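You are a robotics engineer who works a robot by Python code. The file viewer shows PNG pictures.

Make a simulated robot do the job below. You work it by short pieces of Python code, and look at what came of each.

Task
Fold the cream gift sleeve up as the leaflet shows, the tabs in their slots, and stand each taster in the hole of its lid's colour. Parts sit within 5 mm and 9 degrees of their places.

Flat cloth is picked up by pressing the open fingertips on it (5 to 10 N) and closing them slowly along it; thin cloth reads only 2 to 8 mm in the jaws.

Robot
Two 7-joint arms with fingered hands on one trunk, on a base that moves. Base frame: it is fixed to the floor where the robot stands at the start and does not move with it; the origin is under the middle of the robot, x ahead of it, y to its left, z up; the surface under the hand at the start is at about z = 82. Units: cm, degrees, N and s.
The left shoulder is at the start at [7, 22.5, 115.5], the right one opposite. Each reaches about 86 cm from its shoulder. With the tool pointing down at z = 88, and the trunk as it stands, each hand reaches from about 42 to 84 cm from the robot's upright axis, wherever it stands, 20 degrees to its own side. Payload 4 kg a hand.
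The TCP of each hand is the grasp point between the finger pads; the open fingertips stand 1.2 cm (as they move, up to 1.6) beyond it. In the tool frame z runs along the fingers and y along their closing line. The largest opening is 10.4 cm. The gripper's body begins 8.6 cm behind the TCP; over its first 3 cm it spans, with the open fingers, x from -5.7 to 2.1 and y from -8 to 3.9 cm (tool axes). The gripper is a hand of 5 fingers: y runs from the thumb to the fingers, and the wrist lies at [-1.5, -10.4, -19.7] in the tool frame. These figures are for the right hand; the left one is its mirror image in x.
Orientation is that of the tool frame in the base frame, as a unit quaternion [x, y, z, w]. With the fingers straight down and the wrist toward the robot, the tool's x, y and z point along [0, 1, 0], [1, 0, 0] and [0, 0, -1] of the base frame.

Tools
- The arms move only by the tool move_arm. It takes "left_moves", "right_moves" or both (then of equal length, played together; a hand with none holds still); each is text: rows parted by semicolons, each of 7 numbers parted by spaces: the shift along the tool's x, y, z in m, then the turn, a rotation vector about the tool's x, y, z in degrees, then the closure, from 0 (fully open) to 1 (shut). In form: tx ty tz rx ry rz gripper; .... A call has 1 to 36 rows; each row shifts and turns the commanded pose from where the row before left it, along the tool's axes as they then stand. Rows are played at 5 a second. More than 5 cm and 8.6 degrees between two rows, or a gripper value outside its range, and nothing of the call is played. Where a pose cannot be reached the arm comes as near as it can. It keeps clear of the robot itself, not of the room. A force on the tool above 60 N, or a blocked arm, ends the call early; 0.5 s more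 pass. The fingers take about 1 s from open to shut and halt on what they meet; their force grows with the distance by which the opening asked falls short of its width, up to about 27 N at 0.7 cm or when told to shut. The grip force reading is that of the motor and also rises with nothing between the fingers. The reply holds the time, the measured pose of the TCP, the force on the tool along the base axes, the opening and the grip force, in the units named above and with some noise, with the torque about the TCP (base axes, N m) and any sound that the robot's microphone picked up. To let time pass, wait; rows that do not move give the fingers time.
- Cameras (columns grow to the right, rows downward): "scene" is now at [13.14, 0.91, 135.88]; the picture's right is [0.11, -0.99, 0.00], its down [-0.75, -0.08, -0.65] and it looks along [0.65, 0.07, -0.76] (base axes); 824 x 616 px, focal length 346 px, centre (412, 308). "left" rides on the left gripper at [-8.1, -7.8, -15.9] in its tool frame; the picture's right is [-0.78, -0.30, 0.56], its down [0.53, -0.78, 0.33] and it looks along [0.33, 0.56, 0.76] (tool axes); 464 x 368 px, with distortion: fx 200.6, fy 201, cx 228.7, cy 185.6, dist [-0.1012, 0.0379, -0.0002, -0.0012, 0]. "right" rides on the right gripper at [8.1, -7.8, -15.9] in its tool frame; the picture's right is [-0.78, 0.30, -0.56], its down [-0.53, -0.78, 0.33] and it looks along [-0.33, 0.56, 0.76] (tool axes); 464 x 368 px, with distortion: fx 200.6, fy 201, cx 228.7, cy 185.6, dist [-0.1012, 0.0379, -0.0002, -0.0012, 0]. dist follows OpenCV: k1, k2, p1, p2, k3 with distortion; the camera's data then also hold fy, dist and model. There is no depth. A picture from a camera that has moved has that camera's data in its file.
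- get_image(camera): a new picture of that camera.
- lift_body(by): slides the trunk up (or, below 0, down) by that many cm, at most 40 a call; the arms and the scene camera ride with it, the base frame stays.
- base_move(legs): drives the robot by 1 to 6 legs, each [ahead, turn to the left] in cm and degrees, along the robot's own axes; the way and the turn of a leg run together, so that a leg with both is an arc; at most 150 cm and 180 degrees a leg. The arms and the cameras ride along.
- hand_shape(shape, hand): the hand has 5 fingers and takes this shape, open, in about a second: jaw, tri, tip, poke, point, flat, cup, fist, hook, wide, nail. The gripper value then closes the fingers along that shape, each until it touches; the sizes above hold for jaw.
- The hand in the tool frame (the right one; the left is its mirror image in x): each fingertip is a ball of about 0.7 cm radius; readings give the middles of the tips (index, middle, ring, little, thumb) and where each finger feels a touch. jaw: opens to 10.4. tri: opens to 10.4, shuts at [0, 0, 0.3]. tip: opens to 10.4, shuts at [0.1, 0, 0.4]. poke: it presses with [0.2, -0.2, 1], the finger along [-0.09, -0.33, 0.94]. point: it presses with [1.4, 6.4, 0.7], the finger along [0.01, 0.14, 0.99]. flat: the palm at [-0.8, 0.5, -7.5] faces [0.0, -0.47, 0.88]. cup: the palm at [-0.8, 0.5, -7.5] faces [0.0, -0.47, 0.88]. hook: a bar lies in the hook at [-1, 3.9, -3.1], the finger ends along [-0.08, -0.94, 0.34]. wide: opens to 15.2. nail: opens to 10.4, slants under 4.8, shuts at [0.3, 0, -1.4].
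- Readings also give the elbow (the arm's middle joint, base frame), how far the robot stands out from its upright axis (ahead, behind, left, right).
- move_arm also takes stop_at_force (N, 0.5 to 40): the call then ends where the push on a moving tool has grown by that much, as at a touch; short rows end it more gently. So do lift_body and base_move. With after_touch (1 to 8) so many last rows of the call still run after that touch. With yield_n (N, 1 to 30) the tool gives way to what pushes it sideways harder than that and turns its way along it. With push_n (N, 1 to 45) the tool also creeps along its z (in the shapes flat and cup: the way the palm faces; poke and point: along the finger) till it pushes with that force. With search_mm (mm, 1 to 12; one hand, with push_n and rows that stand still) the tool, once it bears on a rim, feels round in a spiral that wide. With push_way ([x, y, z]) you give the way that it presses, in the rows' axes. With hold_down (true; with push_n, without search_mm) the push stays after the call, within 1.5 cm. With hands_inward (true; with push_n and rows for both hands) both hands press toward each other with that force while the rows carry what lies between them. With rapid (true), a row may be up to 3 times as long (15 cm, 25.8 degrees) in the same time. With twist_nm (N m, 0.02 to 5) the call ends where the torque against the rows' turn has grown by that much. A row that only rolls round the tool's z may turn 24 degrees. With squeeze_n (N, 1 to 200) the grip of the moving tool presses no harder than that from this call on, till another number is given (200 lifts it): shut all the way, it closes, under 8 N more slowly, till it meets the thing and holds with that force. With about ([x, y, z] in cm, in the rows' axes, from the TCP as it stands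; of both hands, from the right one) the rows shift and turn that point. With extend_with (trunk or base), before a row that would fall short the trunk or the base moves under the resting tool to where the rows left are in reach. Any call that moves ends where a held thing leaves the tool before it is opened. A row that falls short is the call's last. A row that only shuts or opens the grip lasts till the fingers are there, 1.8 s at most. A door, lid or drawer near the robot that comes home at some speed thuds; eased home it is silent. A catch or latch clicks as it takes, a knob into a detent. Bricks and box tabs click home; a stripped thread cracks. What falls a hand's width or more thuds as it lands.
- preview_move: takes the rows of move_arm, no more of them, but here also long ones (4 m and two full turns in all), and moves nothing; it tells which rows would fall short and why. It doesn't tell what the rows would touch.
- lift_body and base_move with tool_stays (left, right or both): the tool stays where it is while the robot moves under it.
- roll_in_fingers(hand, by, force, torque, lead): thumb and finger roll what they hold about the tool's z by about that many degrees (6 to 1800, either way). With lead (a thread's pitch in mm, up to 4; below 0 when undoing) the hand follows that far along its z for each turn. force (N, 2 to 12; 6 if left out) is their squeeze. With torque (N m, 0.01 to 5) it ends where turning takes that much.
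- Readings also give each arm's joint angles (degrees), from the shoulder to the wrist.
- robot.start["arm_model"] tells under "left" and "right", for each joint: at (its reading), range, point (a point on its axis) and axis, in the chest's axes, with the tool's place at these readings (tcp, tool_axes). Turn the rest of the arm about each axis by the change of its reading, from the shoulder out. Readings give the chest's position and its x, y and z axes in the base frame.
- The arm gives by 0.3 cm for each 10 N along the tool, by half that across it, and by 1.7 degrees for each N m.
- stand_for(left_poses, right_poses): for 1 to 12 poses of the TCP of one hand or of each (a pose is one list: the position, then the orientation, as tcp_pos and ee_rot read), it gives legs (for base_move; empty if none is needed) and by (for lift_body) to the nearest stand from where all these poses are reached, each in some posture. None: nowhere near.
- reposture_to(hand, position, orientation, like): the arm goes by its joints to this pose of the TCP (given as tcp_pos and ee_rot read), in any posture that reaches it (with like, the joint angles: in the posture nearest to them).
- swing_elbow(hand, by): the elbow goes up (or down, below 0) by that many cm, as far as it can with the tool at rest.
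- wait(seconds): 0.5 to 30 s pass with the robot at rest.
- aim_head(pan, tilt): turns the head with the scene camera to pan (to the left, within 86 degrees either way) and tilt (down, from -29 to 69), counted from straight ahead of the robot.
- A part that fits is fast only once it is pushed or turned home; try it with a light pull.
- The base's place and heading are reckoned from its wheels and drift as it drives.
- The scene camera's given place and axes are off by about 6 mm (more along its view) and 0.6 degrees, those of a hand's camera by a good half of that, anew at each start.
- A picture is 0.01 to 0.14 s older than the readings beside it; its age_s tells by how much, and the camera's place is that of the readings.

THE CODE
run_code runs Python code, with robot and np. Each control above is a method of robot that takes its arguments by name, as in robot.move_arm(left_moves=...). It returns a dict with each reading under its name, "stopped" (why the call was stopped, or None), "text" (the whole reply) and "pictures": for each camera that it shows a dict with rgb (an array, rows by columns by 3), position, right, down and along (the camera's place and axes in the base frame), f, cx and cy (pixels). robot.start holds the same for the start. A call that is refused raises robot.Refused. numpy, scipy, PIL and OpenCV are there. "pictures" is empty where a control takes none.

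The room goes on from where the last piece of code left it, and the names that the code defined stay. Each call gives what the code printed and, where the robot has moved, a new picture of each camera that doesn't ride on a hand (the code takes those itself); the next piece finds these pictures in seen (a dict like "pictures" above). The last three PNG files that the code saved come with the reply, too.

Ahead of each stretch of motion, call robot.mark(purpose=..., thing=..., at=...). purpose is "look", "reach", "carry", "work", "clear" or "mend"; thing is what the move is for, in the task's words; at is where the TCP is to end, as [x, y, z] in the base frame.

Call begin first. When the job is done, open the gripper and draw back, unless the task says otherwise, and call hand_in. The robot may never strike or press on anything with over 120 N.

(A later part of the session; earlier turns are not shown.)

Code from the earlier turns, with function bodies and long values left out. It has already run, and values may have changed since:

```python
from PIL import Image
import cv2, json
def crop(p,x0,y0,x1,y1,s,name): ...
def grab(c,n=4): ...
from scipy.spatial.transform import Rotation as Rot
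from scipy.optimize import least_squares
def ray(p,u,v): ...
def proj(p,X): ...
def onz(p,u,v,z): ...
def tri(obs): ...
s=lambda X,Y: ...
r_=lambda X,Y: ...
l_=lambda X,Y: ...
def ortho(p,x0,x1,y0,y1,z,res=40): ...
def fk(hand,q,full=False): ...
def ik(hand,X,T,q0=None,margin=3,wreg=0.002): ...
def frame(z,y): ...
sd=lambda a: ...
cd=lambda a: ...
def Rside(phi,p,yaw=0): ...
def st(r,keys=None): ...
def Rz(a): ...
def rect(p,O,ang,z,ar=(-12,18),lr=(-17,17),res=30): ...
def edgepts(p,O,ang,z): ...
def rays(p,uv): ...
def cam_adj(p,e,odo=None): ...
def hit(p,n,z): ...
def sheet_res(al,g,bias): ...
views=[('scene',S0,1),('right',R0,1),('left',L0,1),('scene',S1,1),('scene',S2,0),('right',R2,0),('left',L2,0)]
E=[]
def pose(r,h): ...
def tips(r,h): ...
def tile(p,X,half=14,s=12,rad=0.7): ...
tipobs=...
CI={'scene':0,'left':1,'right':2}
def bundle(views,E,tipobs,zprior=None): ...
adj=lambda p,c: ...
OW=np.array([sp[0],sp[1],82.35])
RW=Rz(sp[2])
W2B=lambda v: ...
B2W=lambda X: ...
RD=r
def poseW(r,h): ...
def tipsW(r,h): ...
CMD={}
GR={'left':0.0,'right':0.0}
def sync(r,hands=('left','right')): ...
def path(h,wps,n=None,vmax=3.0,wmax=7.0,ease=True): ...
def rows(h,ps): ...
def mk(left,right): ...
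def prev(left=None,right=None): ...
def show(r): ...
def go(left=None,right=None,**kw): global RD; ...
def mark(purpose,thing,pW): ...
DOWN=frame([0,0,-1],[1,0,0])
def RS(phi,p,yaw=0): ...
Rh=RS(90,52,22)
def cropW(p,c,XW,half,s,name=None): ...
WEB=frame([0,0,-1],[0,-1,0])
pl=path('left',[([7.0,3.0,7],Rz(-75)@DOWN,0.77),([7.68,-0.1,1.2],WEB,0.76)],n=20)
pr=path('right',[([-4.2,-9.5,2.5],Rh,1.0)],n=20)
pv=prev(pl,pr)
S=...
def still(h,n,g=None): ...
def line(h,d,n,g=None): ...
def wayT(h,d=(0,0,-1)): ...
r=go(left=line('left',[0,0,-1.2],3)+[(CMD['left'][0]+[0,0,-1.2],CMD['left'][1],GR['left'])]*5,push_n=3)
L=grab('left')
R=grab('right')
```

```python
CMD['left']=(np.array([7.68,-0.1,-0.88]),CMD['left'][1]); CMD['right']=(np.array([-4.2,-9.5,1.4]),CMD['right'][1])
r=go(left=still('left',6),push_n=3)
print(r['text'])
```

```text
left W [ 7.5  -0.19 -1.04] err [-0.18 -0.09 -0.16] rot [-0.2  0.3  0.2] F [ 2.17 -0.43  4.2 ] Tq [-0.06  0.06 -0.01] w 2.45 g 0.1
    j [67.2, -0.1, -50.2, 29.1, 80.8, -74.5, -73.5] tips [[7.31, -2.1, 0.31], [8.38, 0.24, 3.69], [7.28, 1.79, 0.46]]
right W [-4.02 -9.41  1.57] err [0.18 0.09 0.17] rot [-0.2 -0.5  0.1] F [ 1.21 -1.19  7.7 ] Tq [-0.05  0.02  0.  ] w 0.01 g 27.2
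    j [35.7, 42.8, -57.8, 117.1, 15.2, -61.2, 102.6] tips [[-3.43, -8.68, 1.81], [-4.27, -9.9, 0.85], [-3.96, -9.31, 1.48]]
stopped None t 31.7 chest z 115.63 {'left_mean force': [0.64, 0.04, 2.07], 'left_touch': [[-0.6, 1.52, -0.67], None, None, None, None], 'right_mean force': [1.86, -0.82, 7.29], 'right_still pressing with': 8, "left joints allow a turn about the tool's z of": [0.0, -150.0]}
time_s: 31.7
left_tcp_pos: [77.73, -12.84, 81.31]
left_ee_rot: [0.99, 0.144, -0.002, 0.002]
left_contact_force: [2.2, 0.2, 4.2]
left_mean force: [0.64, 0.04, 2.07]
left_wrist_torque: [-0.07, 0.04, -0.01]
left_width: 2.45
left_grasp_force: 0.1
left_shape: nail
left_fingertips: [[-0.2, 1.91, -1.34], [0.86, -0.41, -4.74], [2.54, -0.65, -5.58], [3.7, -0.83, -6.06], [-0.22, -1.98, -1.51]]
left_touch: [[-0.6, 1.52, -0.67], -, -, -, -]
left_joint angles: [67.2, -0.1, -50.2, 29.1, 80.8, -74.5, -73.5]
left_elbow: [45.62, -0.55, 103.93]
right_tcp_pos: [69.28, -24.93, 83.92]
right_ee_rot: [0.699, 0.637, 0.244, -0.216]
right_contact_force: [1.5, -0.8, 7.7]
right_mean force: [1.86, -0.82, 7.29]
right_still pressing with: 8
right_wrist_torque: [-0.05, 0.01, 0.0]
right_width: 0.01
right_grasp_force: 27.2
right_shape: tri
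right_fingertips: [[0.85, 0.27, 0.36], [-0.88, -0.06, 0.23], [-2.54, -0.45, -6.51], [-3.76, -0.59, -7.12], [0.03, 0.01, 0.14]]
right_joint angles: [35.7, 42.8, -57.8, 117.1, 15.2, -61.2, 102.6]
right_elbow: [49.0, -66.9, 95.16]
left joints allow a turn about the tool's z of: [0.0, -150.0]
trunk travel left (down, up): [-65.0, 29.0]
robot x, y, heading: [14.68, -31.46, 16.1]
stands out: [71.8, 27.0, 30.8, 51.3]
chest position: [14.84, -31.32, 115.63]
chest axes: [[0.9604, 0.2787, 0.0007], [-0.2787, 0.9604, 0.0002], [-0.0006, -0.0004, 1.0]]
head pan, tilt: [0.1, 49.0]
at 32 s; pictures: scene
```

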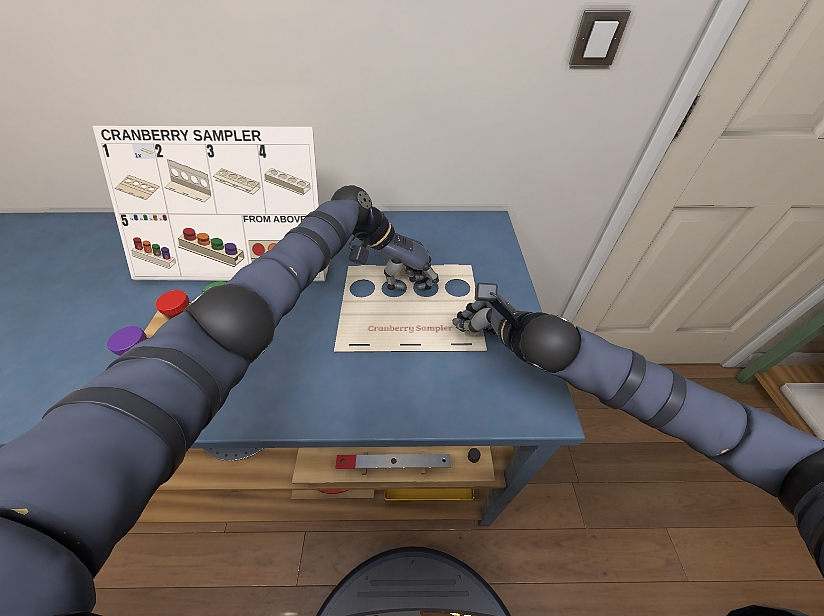

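```python
OW[2]=82.0
for h in CMD: CMD[h]=(CMD[h][0]+[0,0,0.35],CMD[h][1])
CMD['left']=(np.array([7.68,-0.1,-0.78]),CMD['left'][1])
mark('work','top panel of the gift sleeve',[7.68,-0.1,-0.7])
r=go(left=still('left',3,1.0),push_n=3,squeeze_n=6)
print(r['left_fingertips'])
L=grab('left');R=grab('right')
cropW(L,'left',[7.4,0,0.5],50,10,'a.png'); cropW(R,'right',[7.4,0,0.5],40,12,'b.png');
```

```text
left W [ 7.49 -0.21 -0.71] err [-0.19 -0.11  0.07] rot [-0.1  0.2  0. ] F [-0.24 -1.18  1.1 ] Tq [-0.01  0.    0.01] w 1.2 g 5.2
    j [67.4, -0.2, -50.2, 28.7, 80.7, -74.5, -73.7] tips [[7.07, -1.06, 0.65], [8.34, 0.18, 4.13], [7.29, 1.51, 0.82]]
right W [-4.02 -9.39  1.92] err [0.18 0.11 0.17] rot [-0.1 -0.3  0.2] F [ 0.6 -0.8  6.8] Tq [-0.03  0.04  0.02] w 0.01 g 27.2
    j [35.7, 42.8, -57.7, 117.1, 15.3, -61.1, 102.5] tips [[-3.44, -8.67, 2.16], [-4.28, -9.88, 1.2], [-3.97, -9.29, 1.83]]
stopped None t 32.9 chest z 115.63 {'left_mean force': [0.31, -0.94, 3.15], 'left_touch': [[-0.39, 0.74, -0.91], None, None, None, None], 'right_mean force': [1.94, -0.37, 7.11], 'right_still pressing with': 8, "left joints allow a turn about the tool's z of": [0.0, -150.0]}
[[-0.42, 0.85, -1.36], [0.83, -0.38, -4.84], [2.5, -0.69, -5.58], [3.53, -0.79, -6.21], [-0.2, -1.72, -1.53]]
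crop origin 176 171 scale 10
crop origin 109 116 scale 12
at 33 s; pictures: scene, a.png, b.png
```

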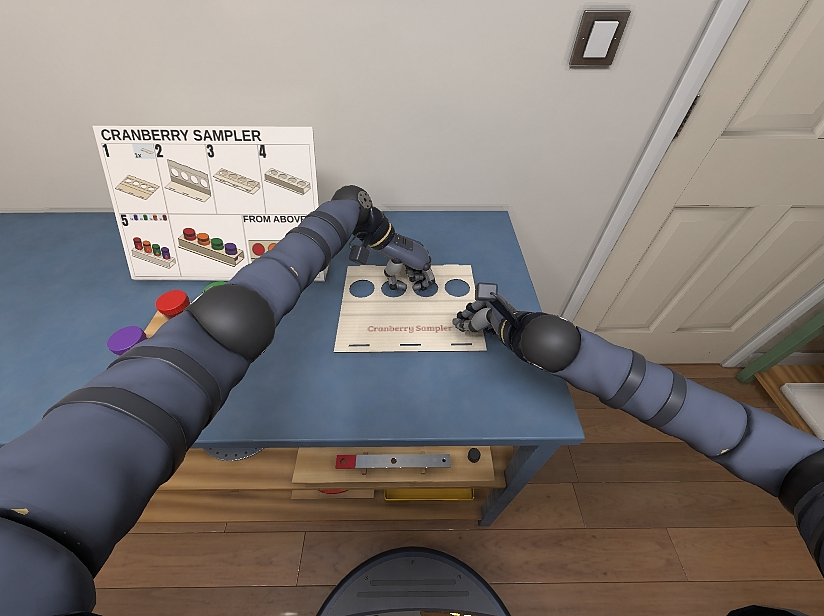

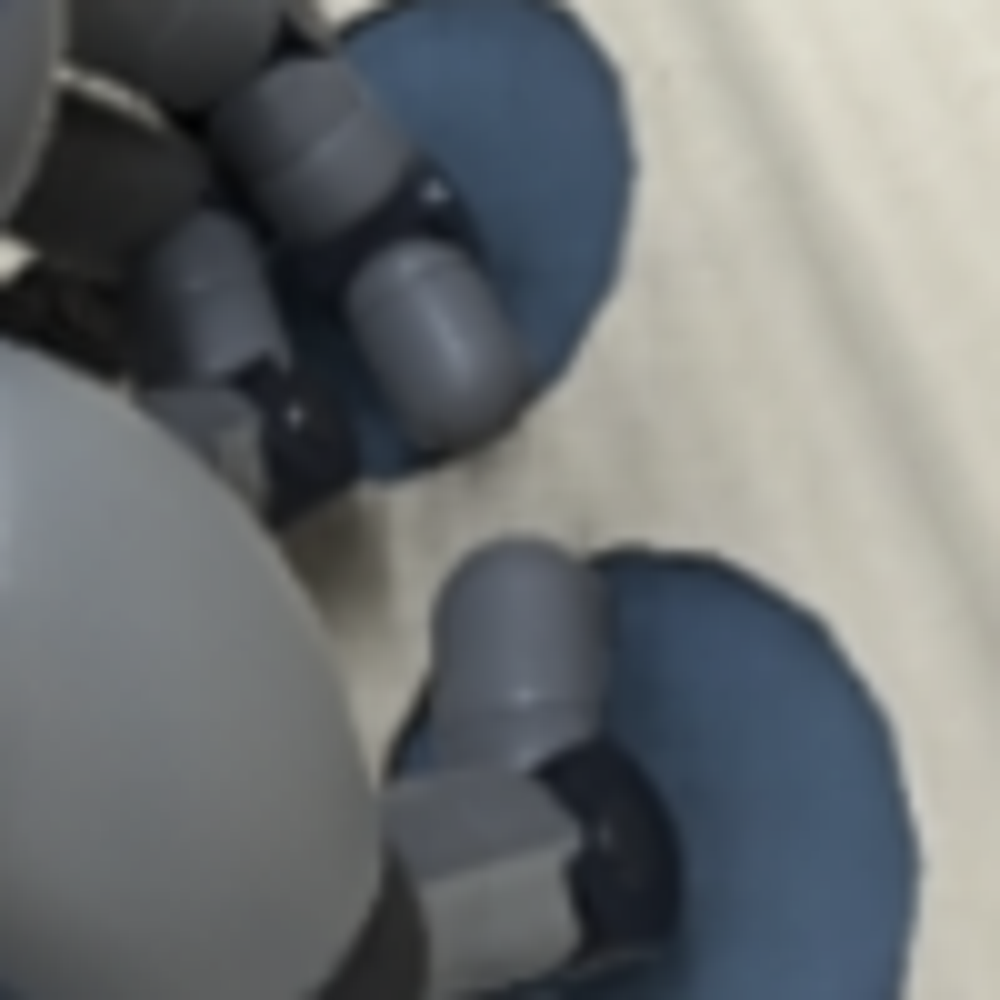

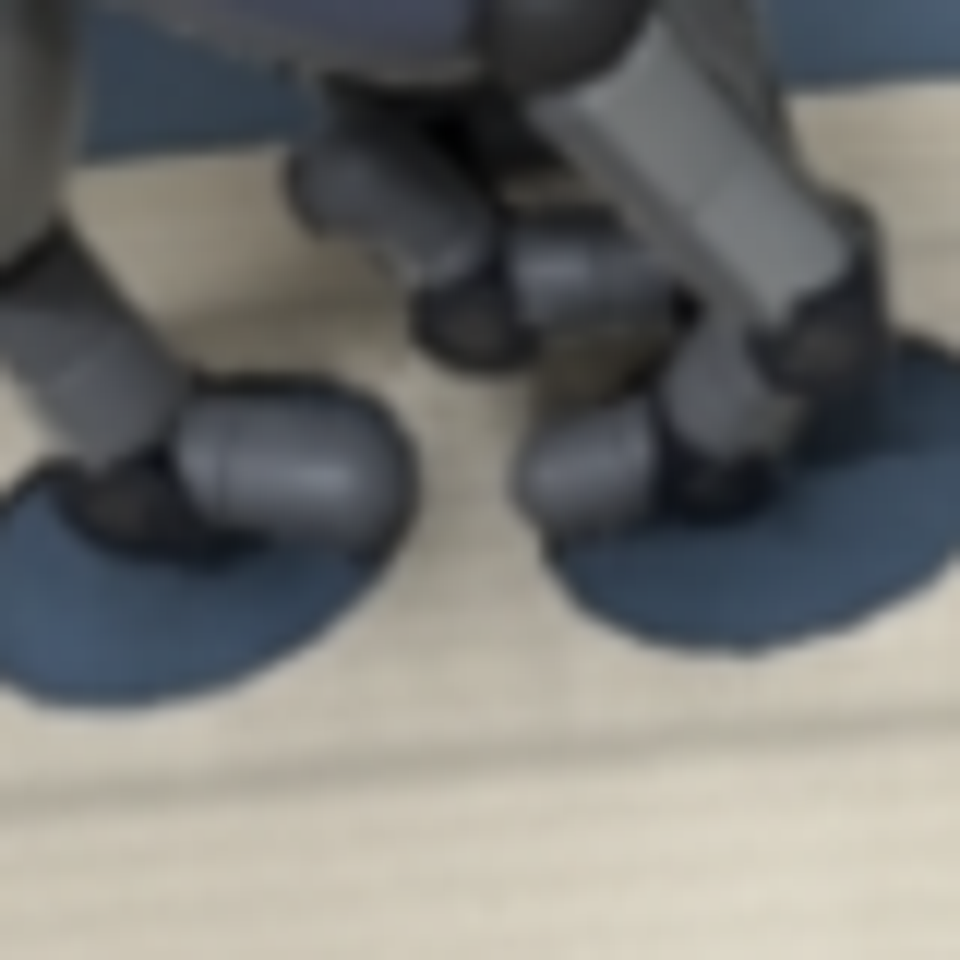

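```python
r=go(left=still('left',4,1.0),push_n=3,squeeze_n=9)
print(r['left_fingertips'])
L=grab('left');R=grab('right')
cropW(L,'left',[7.4,0,0.5],50,10,'a.png'); cropW(R,'right',[7.4,0,0.5],40,12,'b.png');
```

```text
left W [ 7.57 -0.   -0.61] err [-0.11  0.1   0.17] rot [-0.1  0.2  0. ] F [-1.53 -0.59  3.5 ] Tq [0.08 0.02 0.01] w 0.73 g 8.8
    j [67.4, -0.1, -50.2, 28.8, 80.7, -74.7, -73.6] tips [[7.37, -0.92, 0.69], [8.43, 0.36, 5.15], [7.41, 1.52, 0.94]]
right W [-4.02 -9.38  1.91] err [0.18 0.12 0.16] rot [-0.2 -0.5  0.2] F [ 0.94 -0.69  9.4 ] Tq [-0.03 -0.    0.01] w 0.01 g 27.2
    j [35.6, 42.8, -57.7, 117.0, 15.2, -60.9, 102.5] tips [[-3.44, -8.66, 2.15], [-4.27, -9.88, 1.19], [-3.97, -9.29, 1.82]]
stopped None t 34.1 chest z 115.56 {'left_mean force': [-0.57, -0.42, 3.71], 'left_touch': [[-0.01, 0.5, -0.8], None, None, None, [-0.15, -0.9, -0.65]], 'right_mean force': [0.64, -0.67, 8.18], 'right_still pressing with': 8, "left joints allow a turn about the tool's z of": [0.0, -150.0]}
[[-0.21, 0.92, -1.3], [0.84, -0.35, -5.76], [2.47, -0.51, -6.37], [3.67, -0.64, -6.98], [-0.16, -1.52, -1.55]]
crop origin 177 171 scale 10
crop origin 109 116 scale 12
at 34 s; pictures: scene, a.png, b.png
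```

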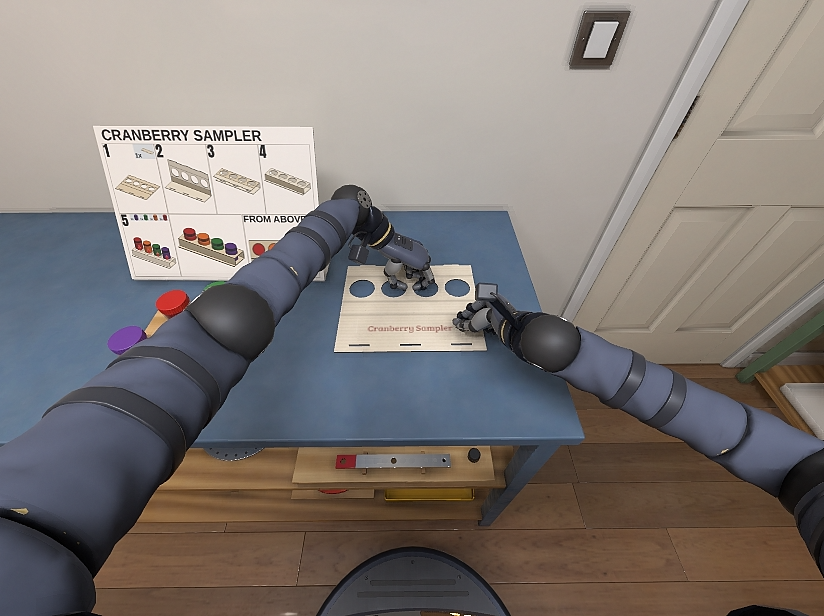

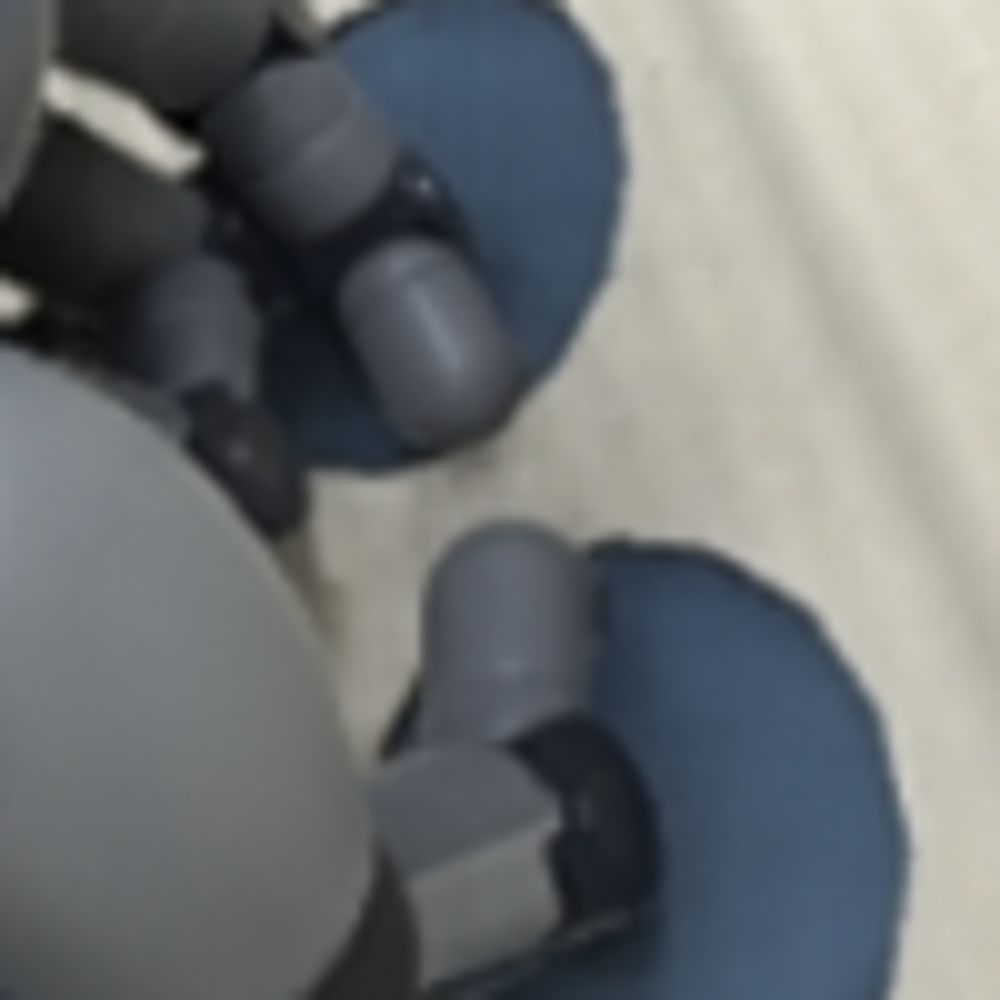

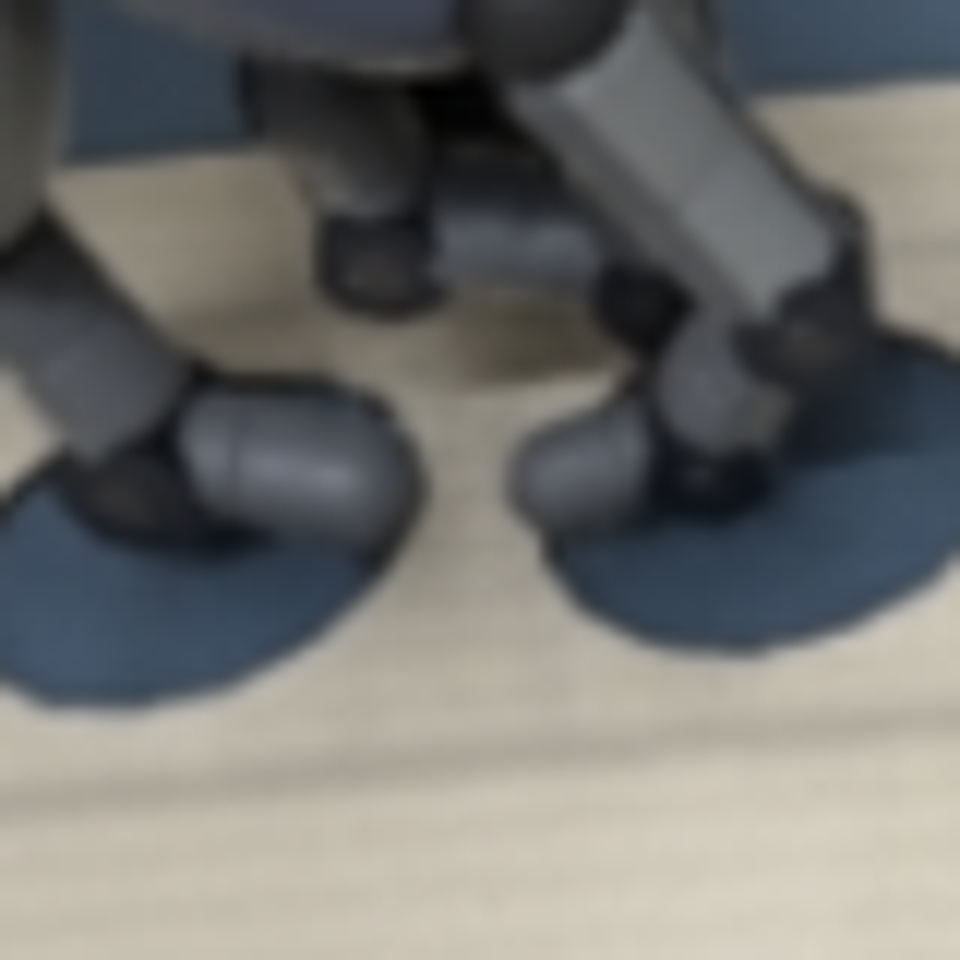

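```python
def Ry(a): return Rot.from_euler('y',a,degrees=True).as_matrix()
p_,T_=poseW(RD,'left'); CMD['left']=(p_-[0,0,0.1],CMD['left'][1])
gT=np.array([-0.15,-0.2,-0.75]); G0=p_+WEB@gT; C1=np.array([0,G0[1],0.15]); print(G0)
def webpose(th,k=0.55):
    T=Ry(-th*k)@WEB; G=C1+Ry(-th)@(G0-C1); return (G-T@gT,T,1.0)
ps=[webpose(t) for t in [2,6,11,16,21,25,25,25]]
mark('work','first fold of the gift sleeve',ps[-1][0])
r=go(left=ps)
L=grab('left');R=grab('right')
crop(L,0,0,464,368,2.5,'a.png'); crop(R,0,0,464,368,2.5,'b.png')
```

```text
[7.42 0.2  0.14]
left W [ 7.14 -0.1   2.45] err [ 0.09 -0.09 -0.13] rot [ 0.   0.1 -0.1] F [-1.37 -0.74 -2.3 ] Tq [ 0.02 -0.03 -0.03] w 0.66 g 9.4
    j [60.3, 11.4, -52.0, 60.5, 73.0, -68.1, -61.5] tips [[6.63, -1.02, 3.66], [6.64, 0.2, 8.44], [6.5, 1.3, 3.68]]
right W [-4.06 -9.34  1.84] err [0.14 0.16 0.09] rot [-0.  -0.3  0.3] F [0.52 1.41 6.8 ] Tq [-0.04  0.05 -0.02] w 0.01 g 26.5
    j [35.7, 42.8, -57.7, 117.0, 15.4, -61.0, 102.5] tips [[-3.48, -8.61, 2.08], [-4.32, -9.83, 1.12], [-4.01, -9.24, 1.75]]
stopped None t 35.8 chest z 115.5 {'left_mean force': [-0.79, -1.39, -2.82], 'left_touch': [[-0.05, 0.49, -0.7], None, None, None, [0.11, -0.86, -0.65]], 'right_mean force': [0.47, 0.26, 7.22], 'right_still pressing with': 8, "left joints allow a turn about the tool's z of": [40.0, -140.0]}
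at 36 s; pictures: scene, a.png, b.png
```

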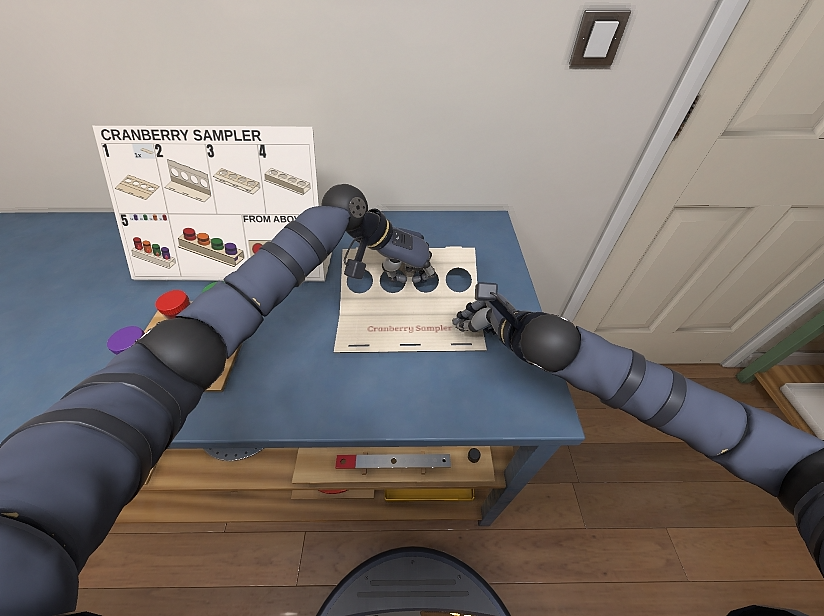

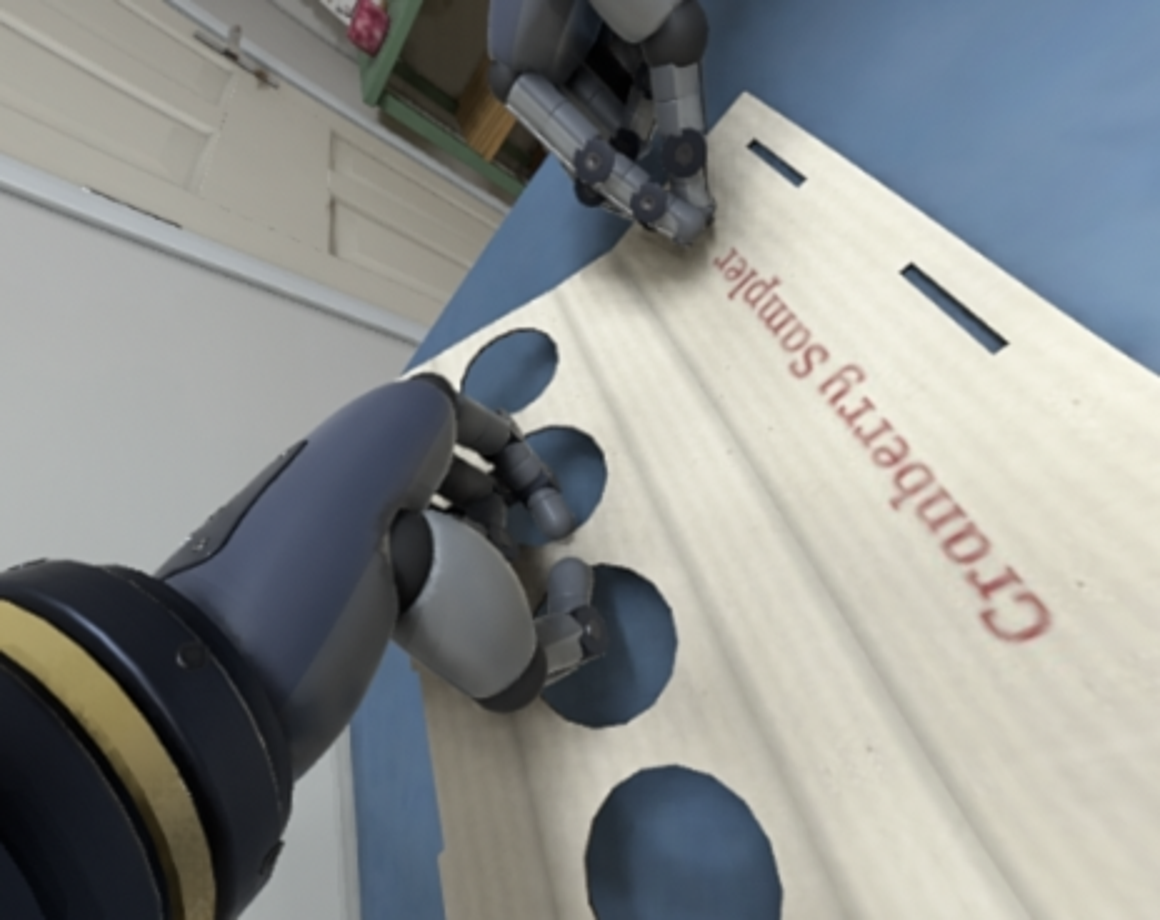

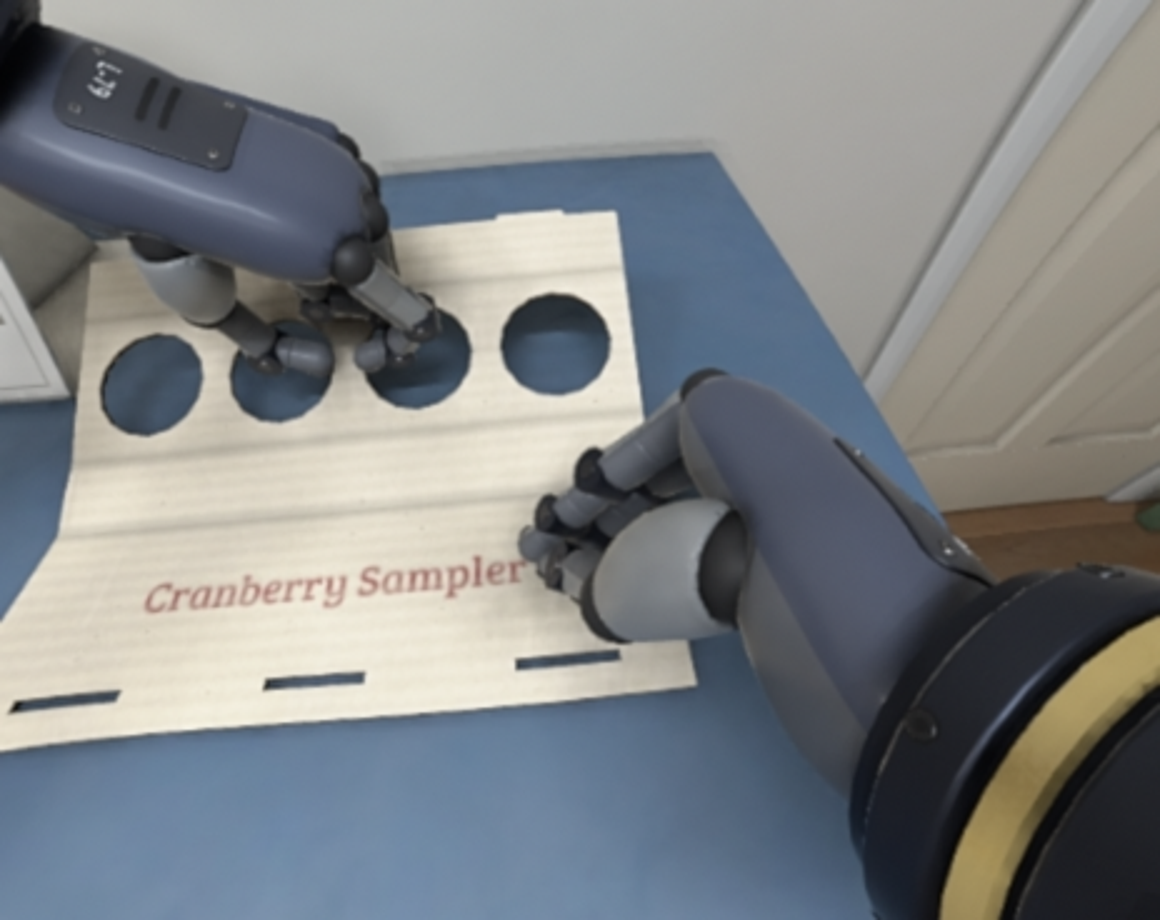

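```python
TH=0.28; LA,LT,LB,HL=3.6,7.5,3.43,13.94
def panels(x):
    # x: a,l,h,yaw,pitch,roll, t1,t2,t3
    R0_=Rz(x[3])@Ry(x[4])@Rot.from_euler('x',x[5],degrees=True).as_matrix(); o0=np.array([x[0],x[1],x[2]+TH/2])
    R1=R0_@Ry(-x[6]); o1=o0; R2_=R1@Ry(-x[7]); o2=o1+R1@[LA,0,0]; R3=R2_@Ry(-x[8]); o3=o2+R2_@[LT,0,0]
    return [(o0,R0_),(o1,R1),(o2,R2_),(o3,R3)]
def outline():
    M=[]
    def seg(k,p,q,n,step=0.6):
        p,q=np.array(p,float),np.array(q,float); m=max(2,int(np.linalg.norm(q-p)/step))
        for t in (np.arange(m)+.5)/m: M.append((k,*(p+(q-p)*t),*n))
    seg(0,(-8.8,-HL),(-8.8,HL),(-1,0),1.0)
    for s in (-1,1):
        seg(0,(-8.6,s*HL),(-0.2,s*HL),(0,s)); seg(1,(0.2,s*HL),(LA-.2,s*HL),(0,s),.4); seg(2,(0.2,s*HL),(LT-.2,s*HL),(0,s)); seg(3,(0.2,s*HL),(LB-.2,s*HL),(0,s),.4)
        seg(3,(LB,s*2.1),(LB,s*7.4),(1,0)); seg(3,(LB,s*11.6),(LB,s*13.7),(1,0))
    for c in (-9.45,0,9.45): seg(3,(LB+.25,c-1.4),(LB+.25,c+1.4),(1,0))
    for k in range(4):
        for t in np.arange(0,360,15): M.append((2,3.8+2.7*cd(t),(k-1.5)*6.78+2.7*sd(t),-cd(t),-sd(t)))
    return np.array(M)
OL=outline()
def mpts(x,cam,M=None,off=0.0):
    M=OL if M is None else M; Pn=panels(x); out=np.zeros((len(M),3))
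    for k,(o,R_) in enumerate(Pn):
        i=M[:,0]==k; side=np.sign((cam-o)@R_[:,2])
        out[i]=o+np.c_[M[i,1]+off*M[i,3],M[i,2]+off*M[i,4],np.full(i.sum(),side*TH/2)]@R_.T
    return out
def pw(q,XW): return proj(q,np.atleast_2d(XW)@RW.T+OW)
def creamness(im):
    f=im.astype(float); return f[...,0]
def fit(vs,x0,free=range(9),sig=(1,1,.3,3,3,2,20,20,20),rng=(6,4,3,2,2),verbose=True):
    x=np.array(x0,float); free=list(free); sig=np.array(sig,float)
    for rg in rng:
        obs=[]
        for c,p in vs:
            q=adj(p,c); cam=B2W(q['position']); X=mpts(x,cam); uv=pw(q,X); n=pw(q,mpts(x,cam,off=0.1))-uv; sc=np.linalg.norm(n,axis=1); n/=sc[:,None]+1e-9
            rr=rg*(1.0 if c!='scene' else 0.6); ts=np.arange(-rr-1.5,rr+1.51,0.25)
            pp=(uv[:,None]+ts[None,:,None]*n[:,None]-0.5).astype(np.float32); H,W_=p['rgb'].shape[:2]
            ins=(pp[...,0]>1).all(1)&(pp[...,0]<W_-2).all(1)&(pp[...,1]>1).all(1)&(pp[...,1]<H-2).all(1)&((X@RW.T+OW-q['position'])@q['along']>3)&(sc>0.12)
            col=cv2.remap(p['rgb'].astype(np.float32),pp[...,0],pp[...,1],cv2.INTER_LINEAR)
            v=col[...,0]+1.0*(col[...,0]-col[...,2]); gr=v[:,:-6]-v[:,6:]; j=gr.argmax(1); ar=np.arange(len(j)); 
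            cin=col[ar,np.maximum(j-2,0)]; cout=col[ar,np.minimum(j+9,len(ts)-1)]
            ok=ins&(gr.max(1)>30)&(cin[:,0]-cin[:,2]>8)&(cin[:,0]>80)&(cout[:,2]-cout[:,0]>22)&(j>0)&(j<gr.shape[1]-1)
            obs.append((q,cam,OL[ok],(uv+ts[j+3][:,None]*n)[ok],n[ok]))
        def f(z):
            y=x.copy(); y[free]=z; out=[(((pw(q,mpts(y,cam,M))-t)*n).sum(1))/0.8 for q,cam,M,t,n in obs if len(M)]
            return np.concatenate(out+[((y-x0)/sig)[free]])
        s_=least_squares(f,x[free],loss='cauchy'); x[free]=s_.x
    if verbose: print('fit',x,'n',[[int((o[2][:,0]==k).sum()) for k in range(4)] for o in obs],'rms',np.sqrt(np.mean(s_.fun**2)).round(2))
    return x
def overlay(c,p,x,box=None,s=2.5,extra=None):
    q=adj(p,c); cam=B2W(q['position']); X=mpts(x,cam); uv=pw(q,X); H,W_=p['rgb'].shape[:2]
    x0,y0,x1,y1=box or (0,0,W_,H)
    im=np.array(Image.fromarray(p['rgb']).crop((x0,y0,x1,y1)).resize((int((x1-x0)*s),int((y1-y0)*s)),Image.BICUBIC))
    fr=(X@RW.T+OW-q['position'])@q['along']>3
    for (u,v),k,f_ in zip(uv,OL[:,0],fr):
        if f_ and abs(u)<2000 and abs(v)<2000: cv2.circle(im,(int((u-x0)*s),int((v-y0)*s)),1,[(255,0,0),(0,200,0),(255,0,255),(255,140,0)][int(k)],-1)
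    if extra is not None:
        for u,v in pw(q,extra): cv2.circle(im,(int((u-x0)*s),int((v-y0)*s)),4,(0,255,255),1)
    return im
def sv(im,n): Image.fromarray(im).save(n)
# recalibrate with the touched table height
B,Bs,s_=bundle(views,E,tipobs,zprior=(82.3,0.05)); CE={c:B[2][i] for c,i in CI.items()}
sp2=B[0].copy(); g2=B[1].copy(); d=8.8-g2[0]; sp2[:2]+=d*np.array([cd(sp2[2]),sd(sp2[2])]); g2[0]+=d; g2[1]-=d; g2[3]-=d
print(B2W([sp2[0],sp2[1],sp2[3]]),sp2[2],g2,CE)
S=grab('scene')
XS=fit([('scene',S),('left',L),('right',R)],[0,0,0,0,0,0,25,0,0])
sv(overlay('left',L,XS),'a.png'); sv(overlay('right',R,XS),'b.png'); sv(overlay('scene',S,XS,(310,220,510,370),5),'c.png')
```

```text
[ 0.12 -0.03  0.32] 16.389409158721264 [ 8.8  14.64 14.01  7.49  6.81  2.71] {'scene': array([-0.32,  0.59,  0.71,  0.46,  0.27,  0.26]), 'left': array([-0.15, -0.  , -0.13, -0.15, -0.09, -0.25]), 'right': array([0.26, 0.1 , 0.26, 0.24, 0.23, 0.02])}
fit [ 0.02  0.19  0.04  0.05  0.53 -0.5  21.32  6.3  -2.72] n [[33, 7, 40, 20], [0, 1, 5, 0], [25, 7, 31, 15]] rms 0.53
at 36 s; pictures: a.png, b.png, c.png
```

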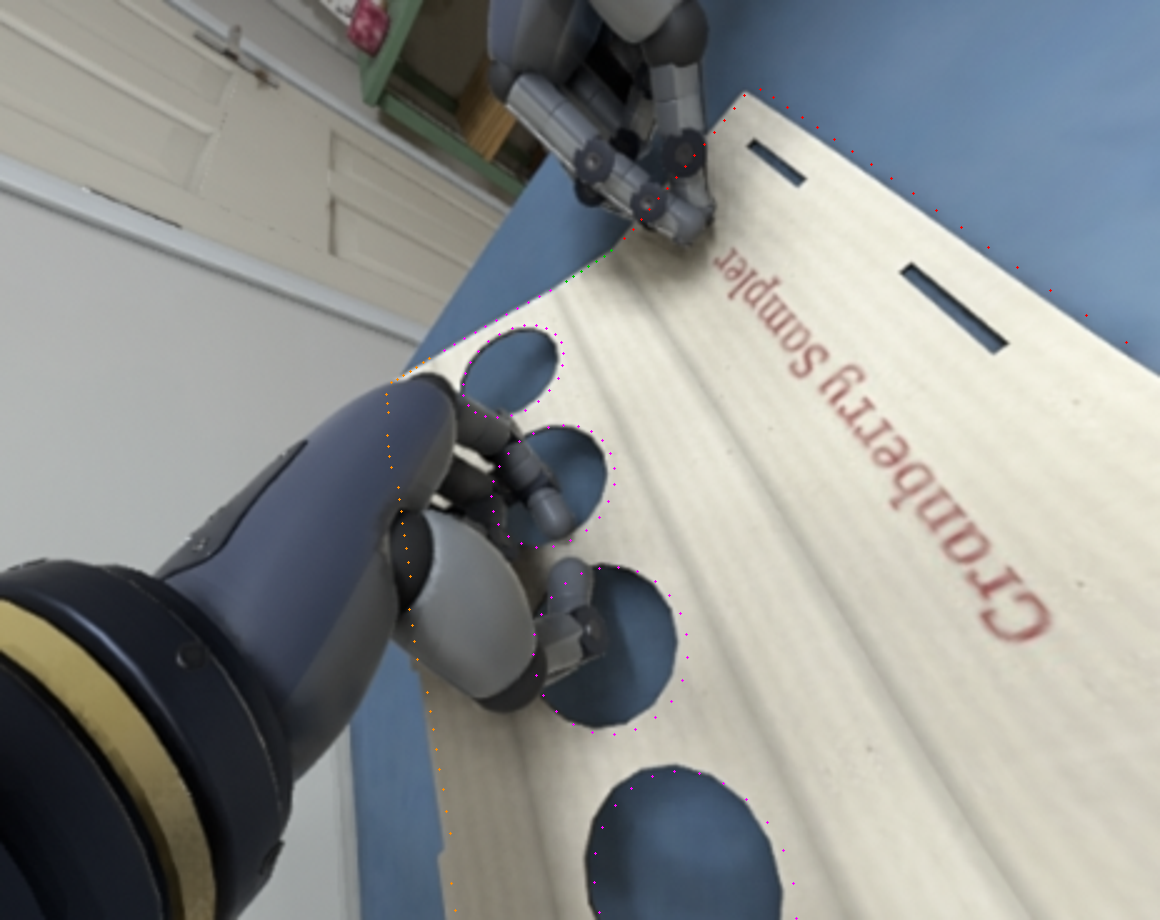

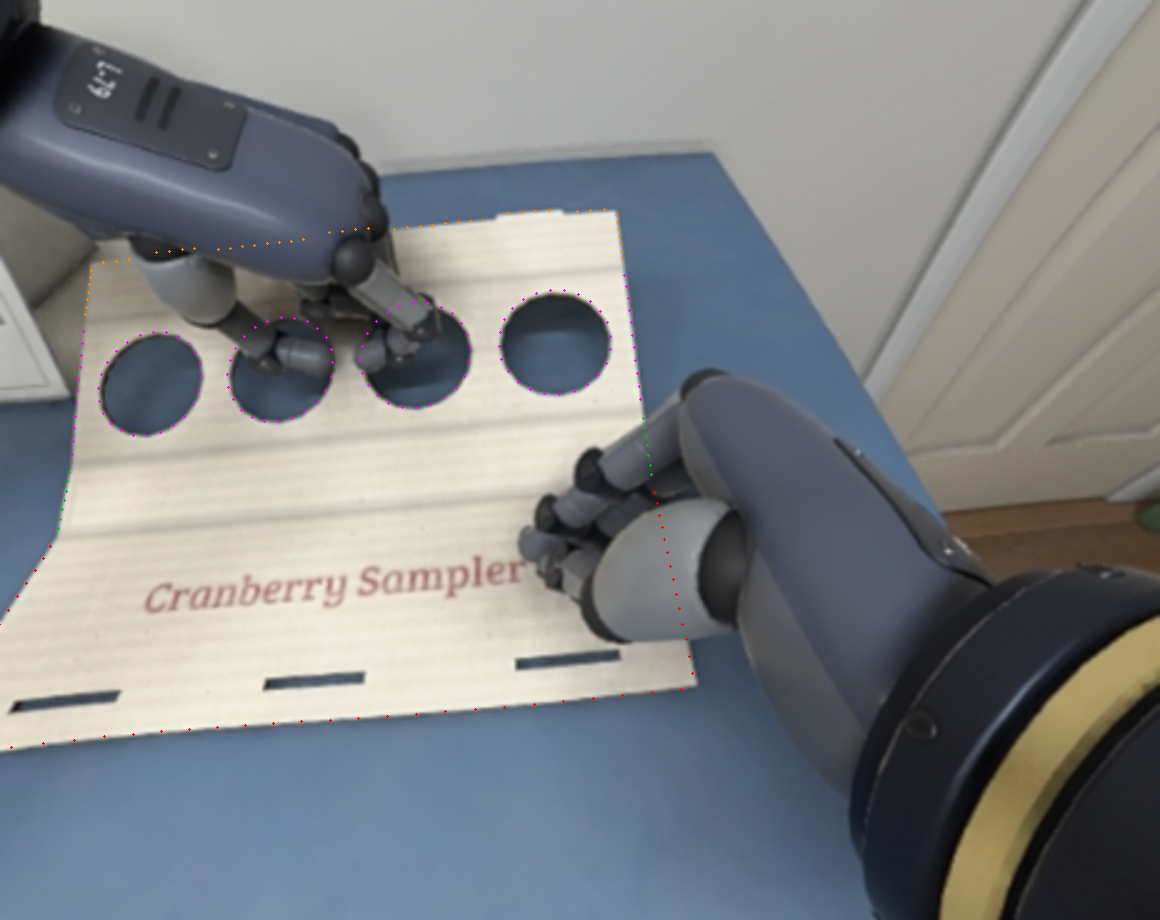

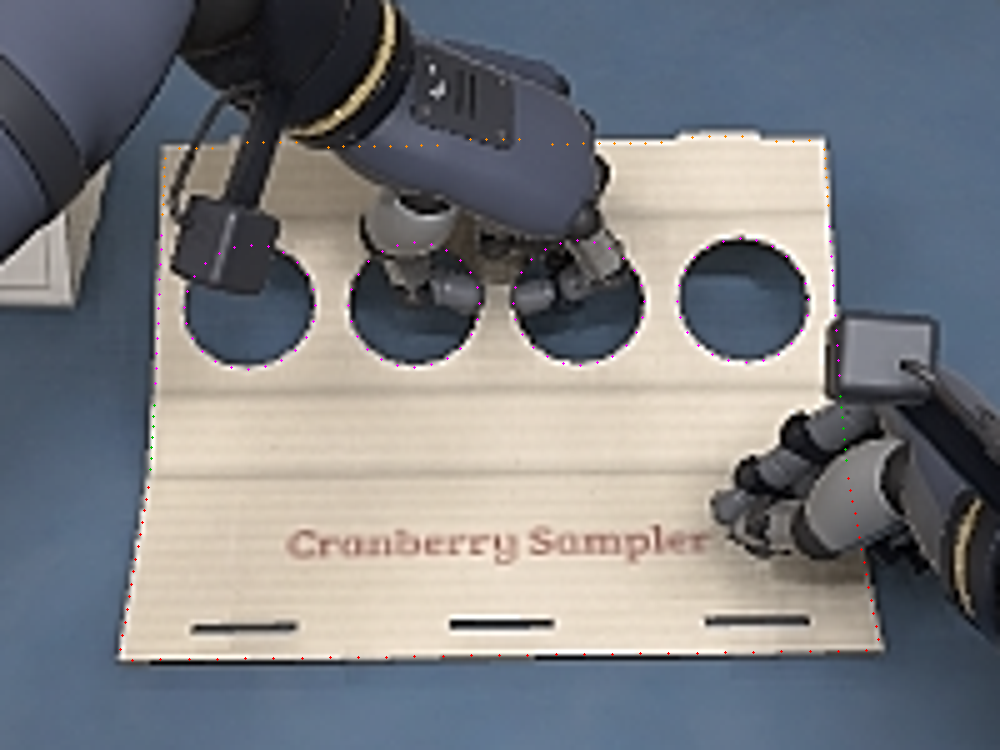

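```python
mark('work','base of the gift sleeve',CMD['right'][0])
r=go(right=still('right',3),push_n=14,push_way=wayT('right'),hold_down=True)
ps=[webpose(t) for t in [28,33,40,47,54,61,68,75,81,86,90,90,90,90]]
pv=prev(ps)
mark('work','first fold of the gift sleeve',ps[-1][0])
r=go(left=ps)
L=grab('left');R=grab('right');S=grab('scene')
XS=fit([('scene',S),('right',R)],[0,0.2,0,0,0,0,84,12,0],rng=(9,6,4,3,2,2))
sv(overlay('left',L,XS),'a.png'); sv(overlay('right',R,XS),'b.png'); sv(overlay('scene',S,XS,(310,220,510,370),5),'c.png')
```

```text
left W [ 7.06 -0.02  2.58] err [ 0.01 -0.02 -0.  ] rot [ 0.   0.1 -0.1] F [-0.89  0.16 -1.8 ] Tq [ 0.03 -0.04 -0.02] w 0.66 g 9.0
    j [60.3, 11.3, -52.0, 60.4, 73.1, -68.1, -61.6] tips [[6.55, -0.94, 3.79], [6.56, 0.28, 8.57], [6.41, 1.38, 3.81]]
right W [-4.08 -9.33  1.83] err [0.12 0.17 0.08] rot [ 0.2 -0.8  0.2] F [ 1.64 -0.8  14.4 ] Tq [-0.09  0.03  0.  ] w 0.01 g 26.9
    j [35.3, 42.8, -57.6, 116.9, 15.0, -60.4, 102.6] tips [[-3.5, -8.61, 2.08], [-4.33, -9.82, 1.1], [-4.03, -9.24, 1.74]]
stopped None t 36.6 chest z 115.55 {'left_mean force': [-1.34, -1.21, -2.55], 'left_touch': [[-0.13, 0.47, -0.72], None, None, None, [0.08, -0.84, -0.69]], 'right_mean force': [0.99, 0.19, 11.26], 'right_still pressing with': 14, 'right_touch': [None, [-0.91, -0.26, 0.71], None, None, None], "right joints allow a turn about the tool's z of": [110.0, -350.0]}
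every row is in reach
left fingertips at the last pose, as now bent (base frame): [[70.4, -16.0, 89.7], [67.4, -15.5, 93.6], [67.9, -15.3, 95.2], [68.2, -15.1, 96.5], [69.6, -13.7, 89.8]]
left W [ 1.58 -0.18  7.28] err [ 0.9  -0.18  0.08] rot [-0.   3.8 -0.1] F [ 0.59 -0.49  0.6 ] Tq [-0.01 -0.01 -0.03] w 0.01 g 4.4
    j [47.3, 26.1, -55.5, 103.2, 40.7, -53.2, -43.6] tips [[0.32, -0.55, 7.85], [-1.25, 0.26, 11.2], [0.29, 0.61, 8.16]]
right W [-4.06 -9.37  2.01] err [0.14 0.13 0.26] rot [ 0.3 -0.7  0.3] F [-0.78  0.54 13.  ] Tq [-0.07  0.04  0.  ] w 0.01 g 26.6
    j [35.3, 42.8, -57.6, 117.0, 15.0, -60.4, 102.6] tips [[-3.48, -8.65, 2.26], [-4.31, -9.86, 1.28], [-4.01, -9.27, 1.92]]
stopped stopped in row 11 (left hand): the held thing left the tool; the commanded pose is now the measured one t 39.2 chest z 115.55 {'right_still pressing with': 14, 'right_touch': [None, [-1.0, -0.12, 0.71], None, None, None], "left joints allow a turn about the tool's z of": [210.0, -70.0], 'stopped in row 11 (left hand)': 'the held thing left the tool; the commanded pose is now the measured one'}
fit [-0.24  0.29  0.18  0.83  0.11 -0.26 19.51  2.95 -3.59] n [[24, 3, 16, 24], [12, 5, 21, 22]] rms 0.5
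at 39 s; pictures: scene, a.png, b.png, c.png
```

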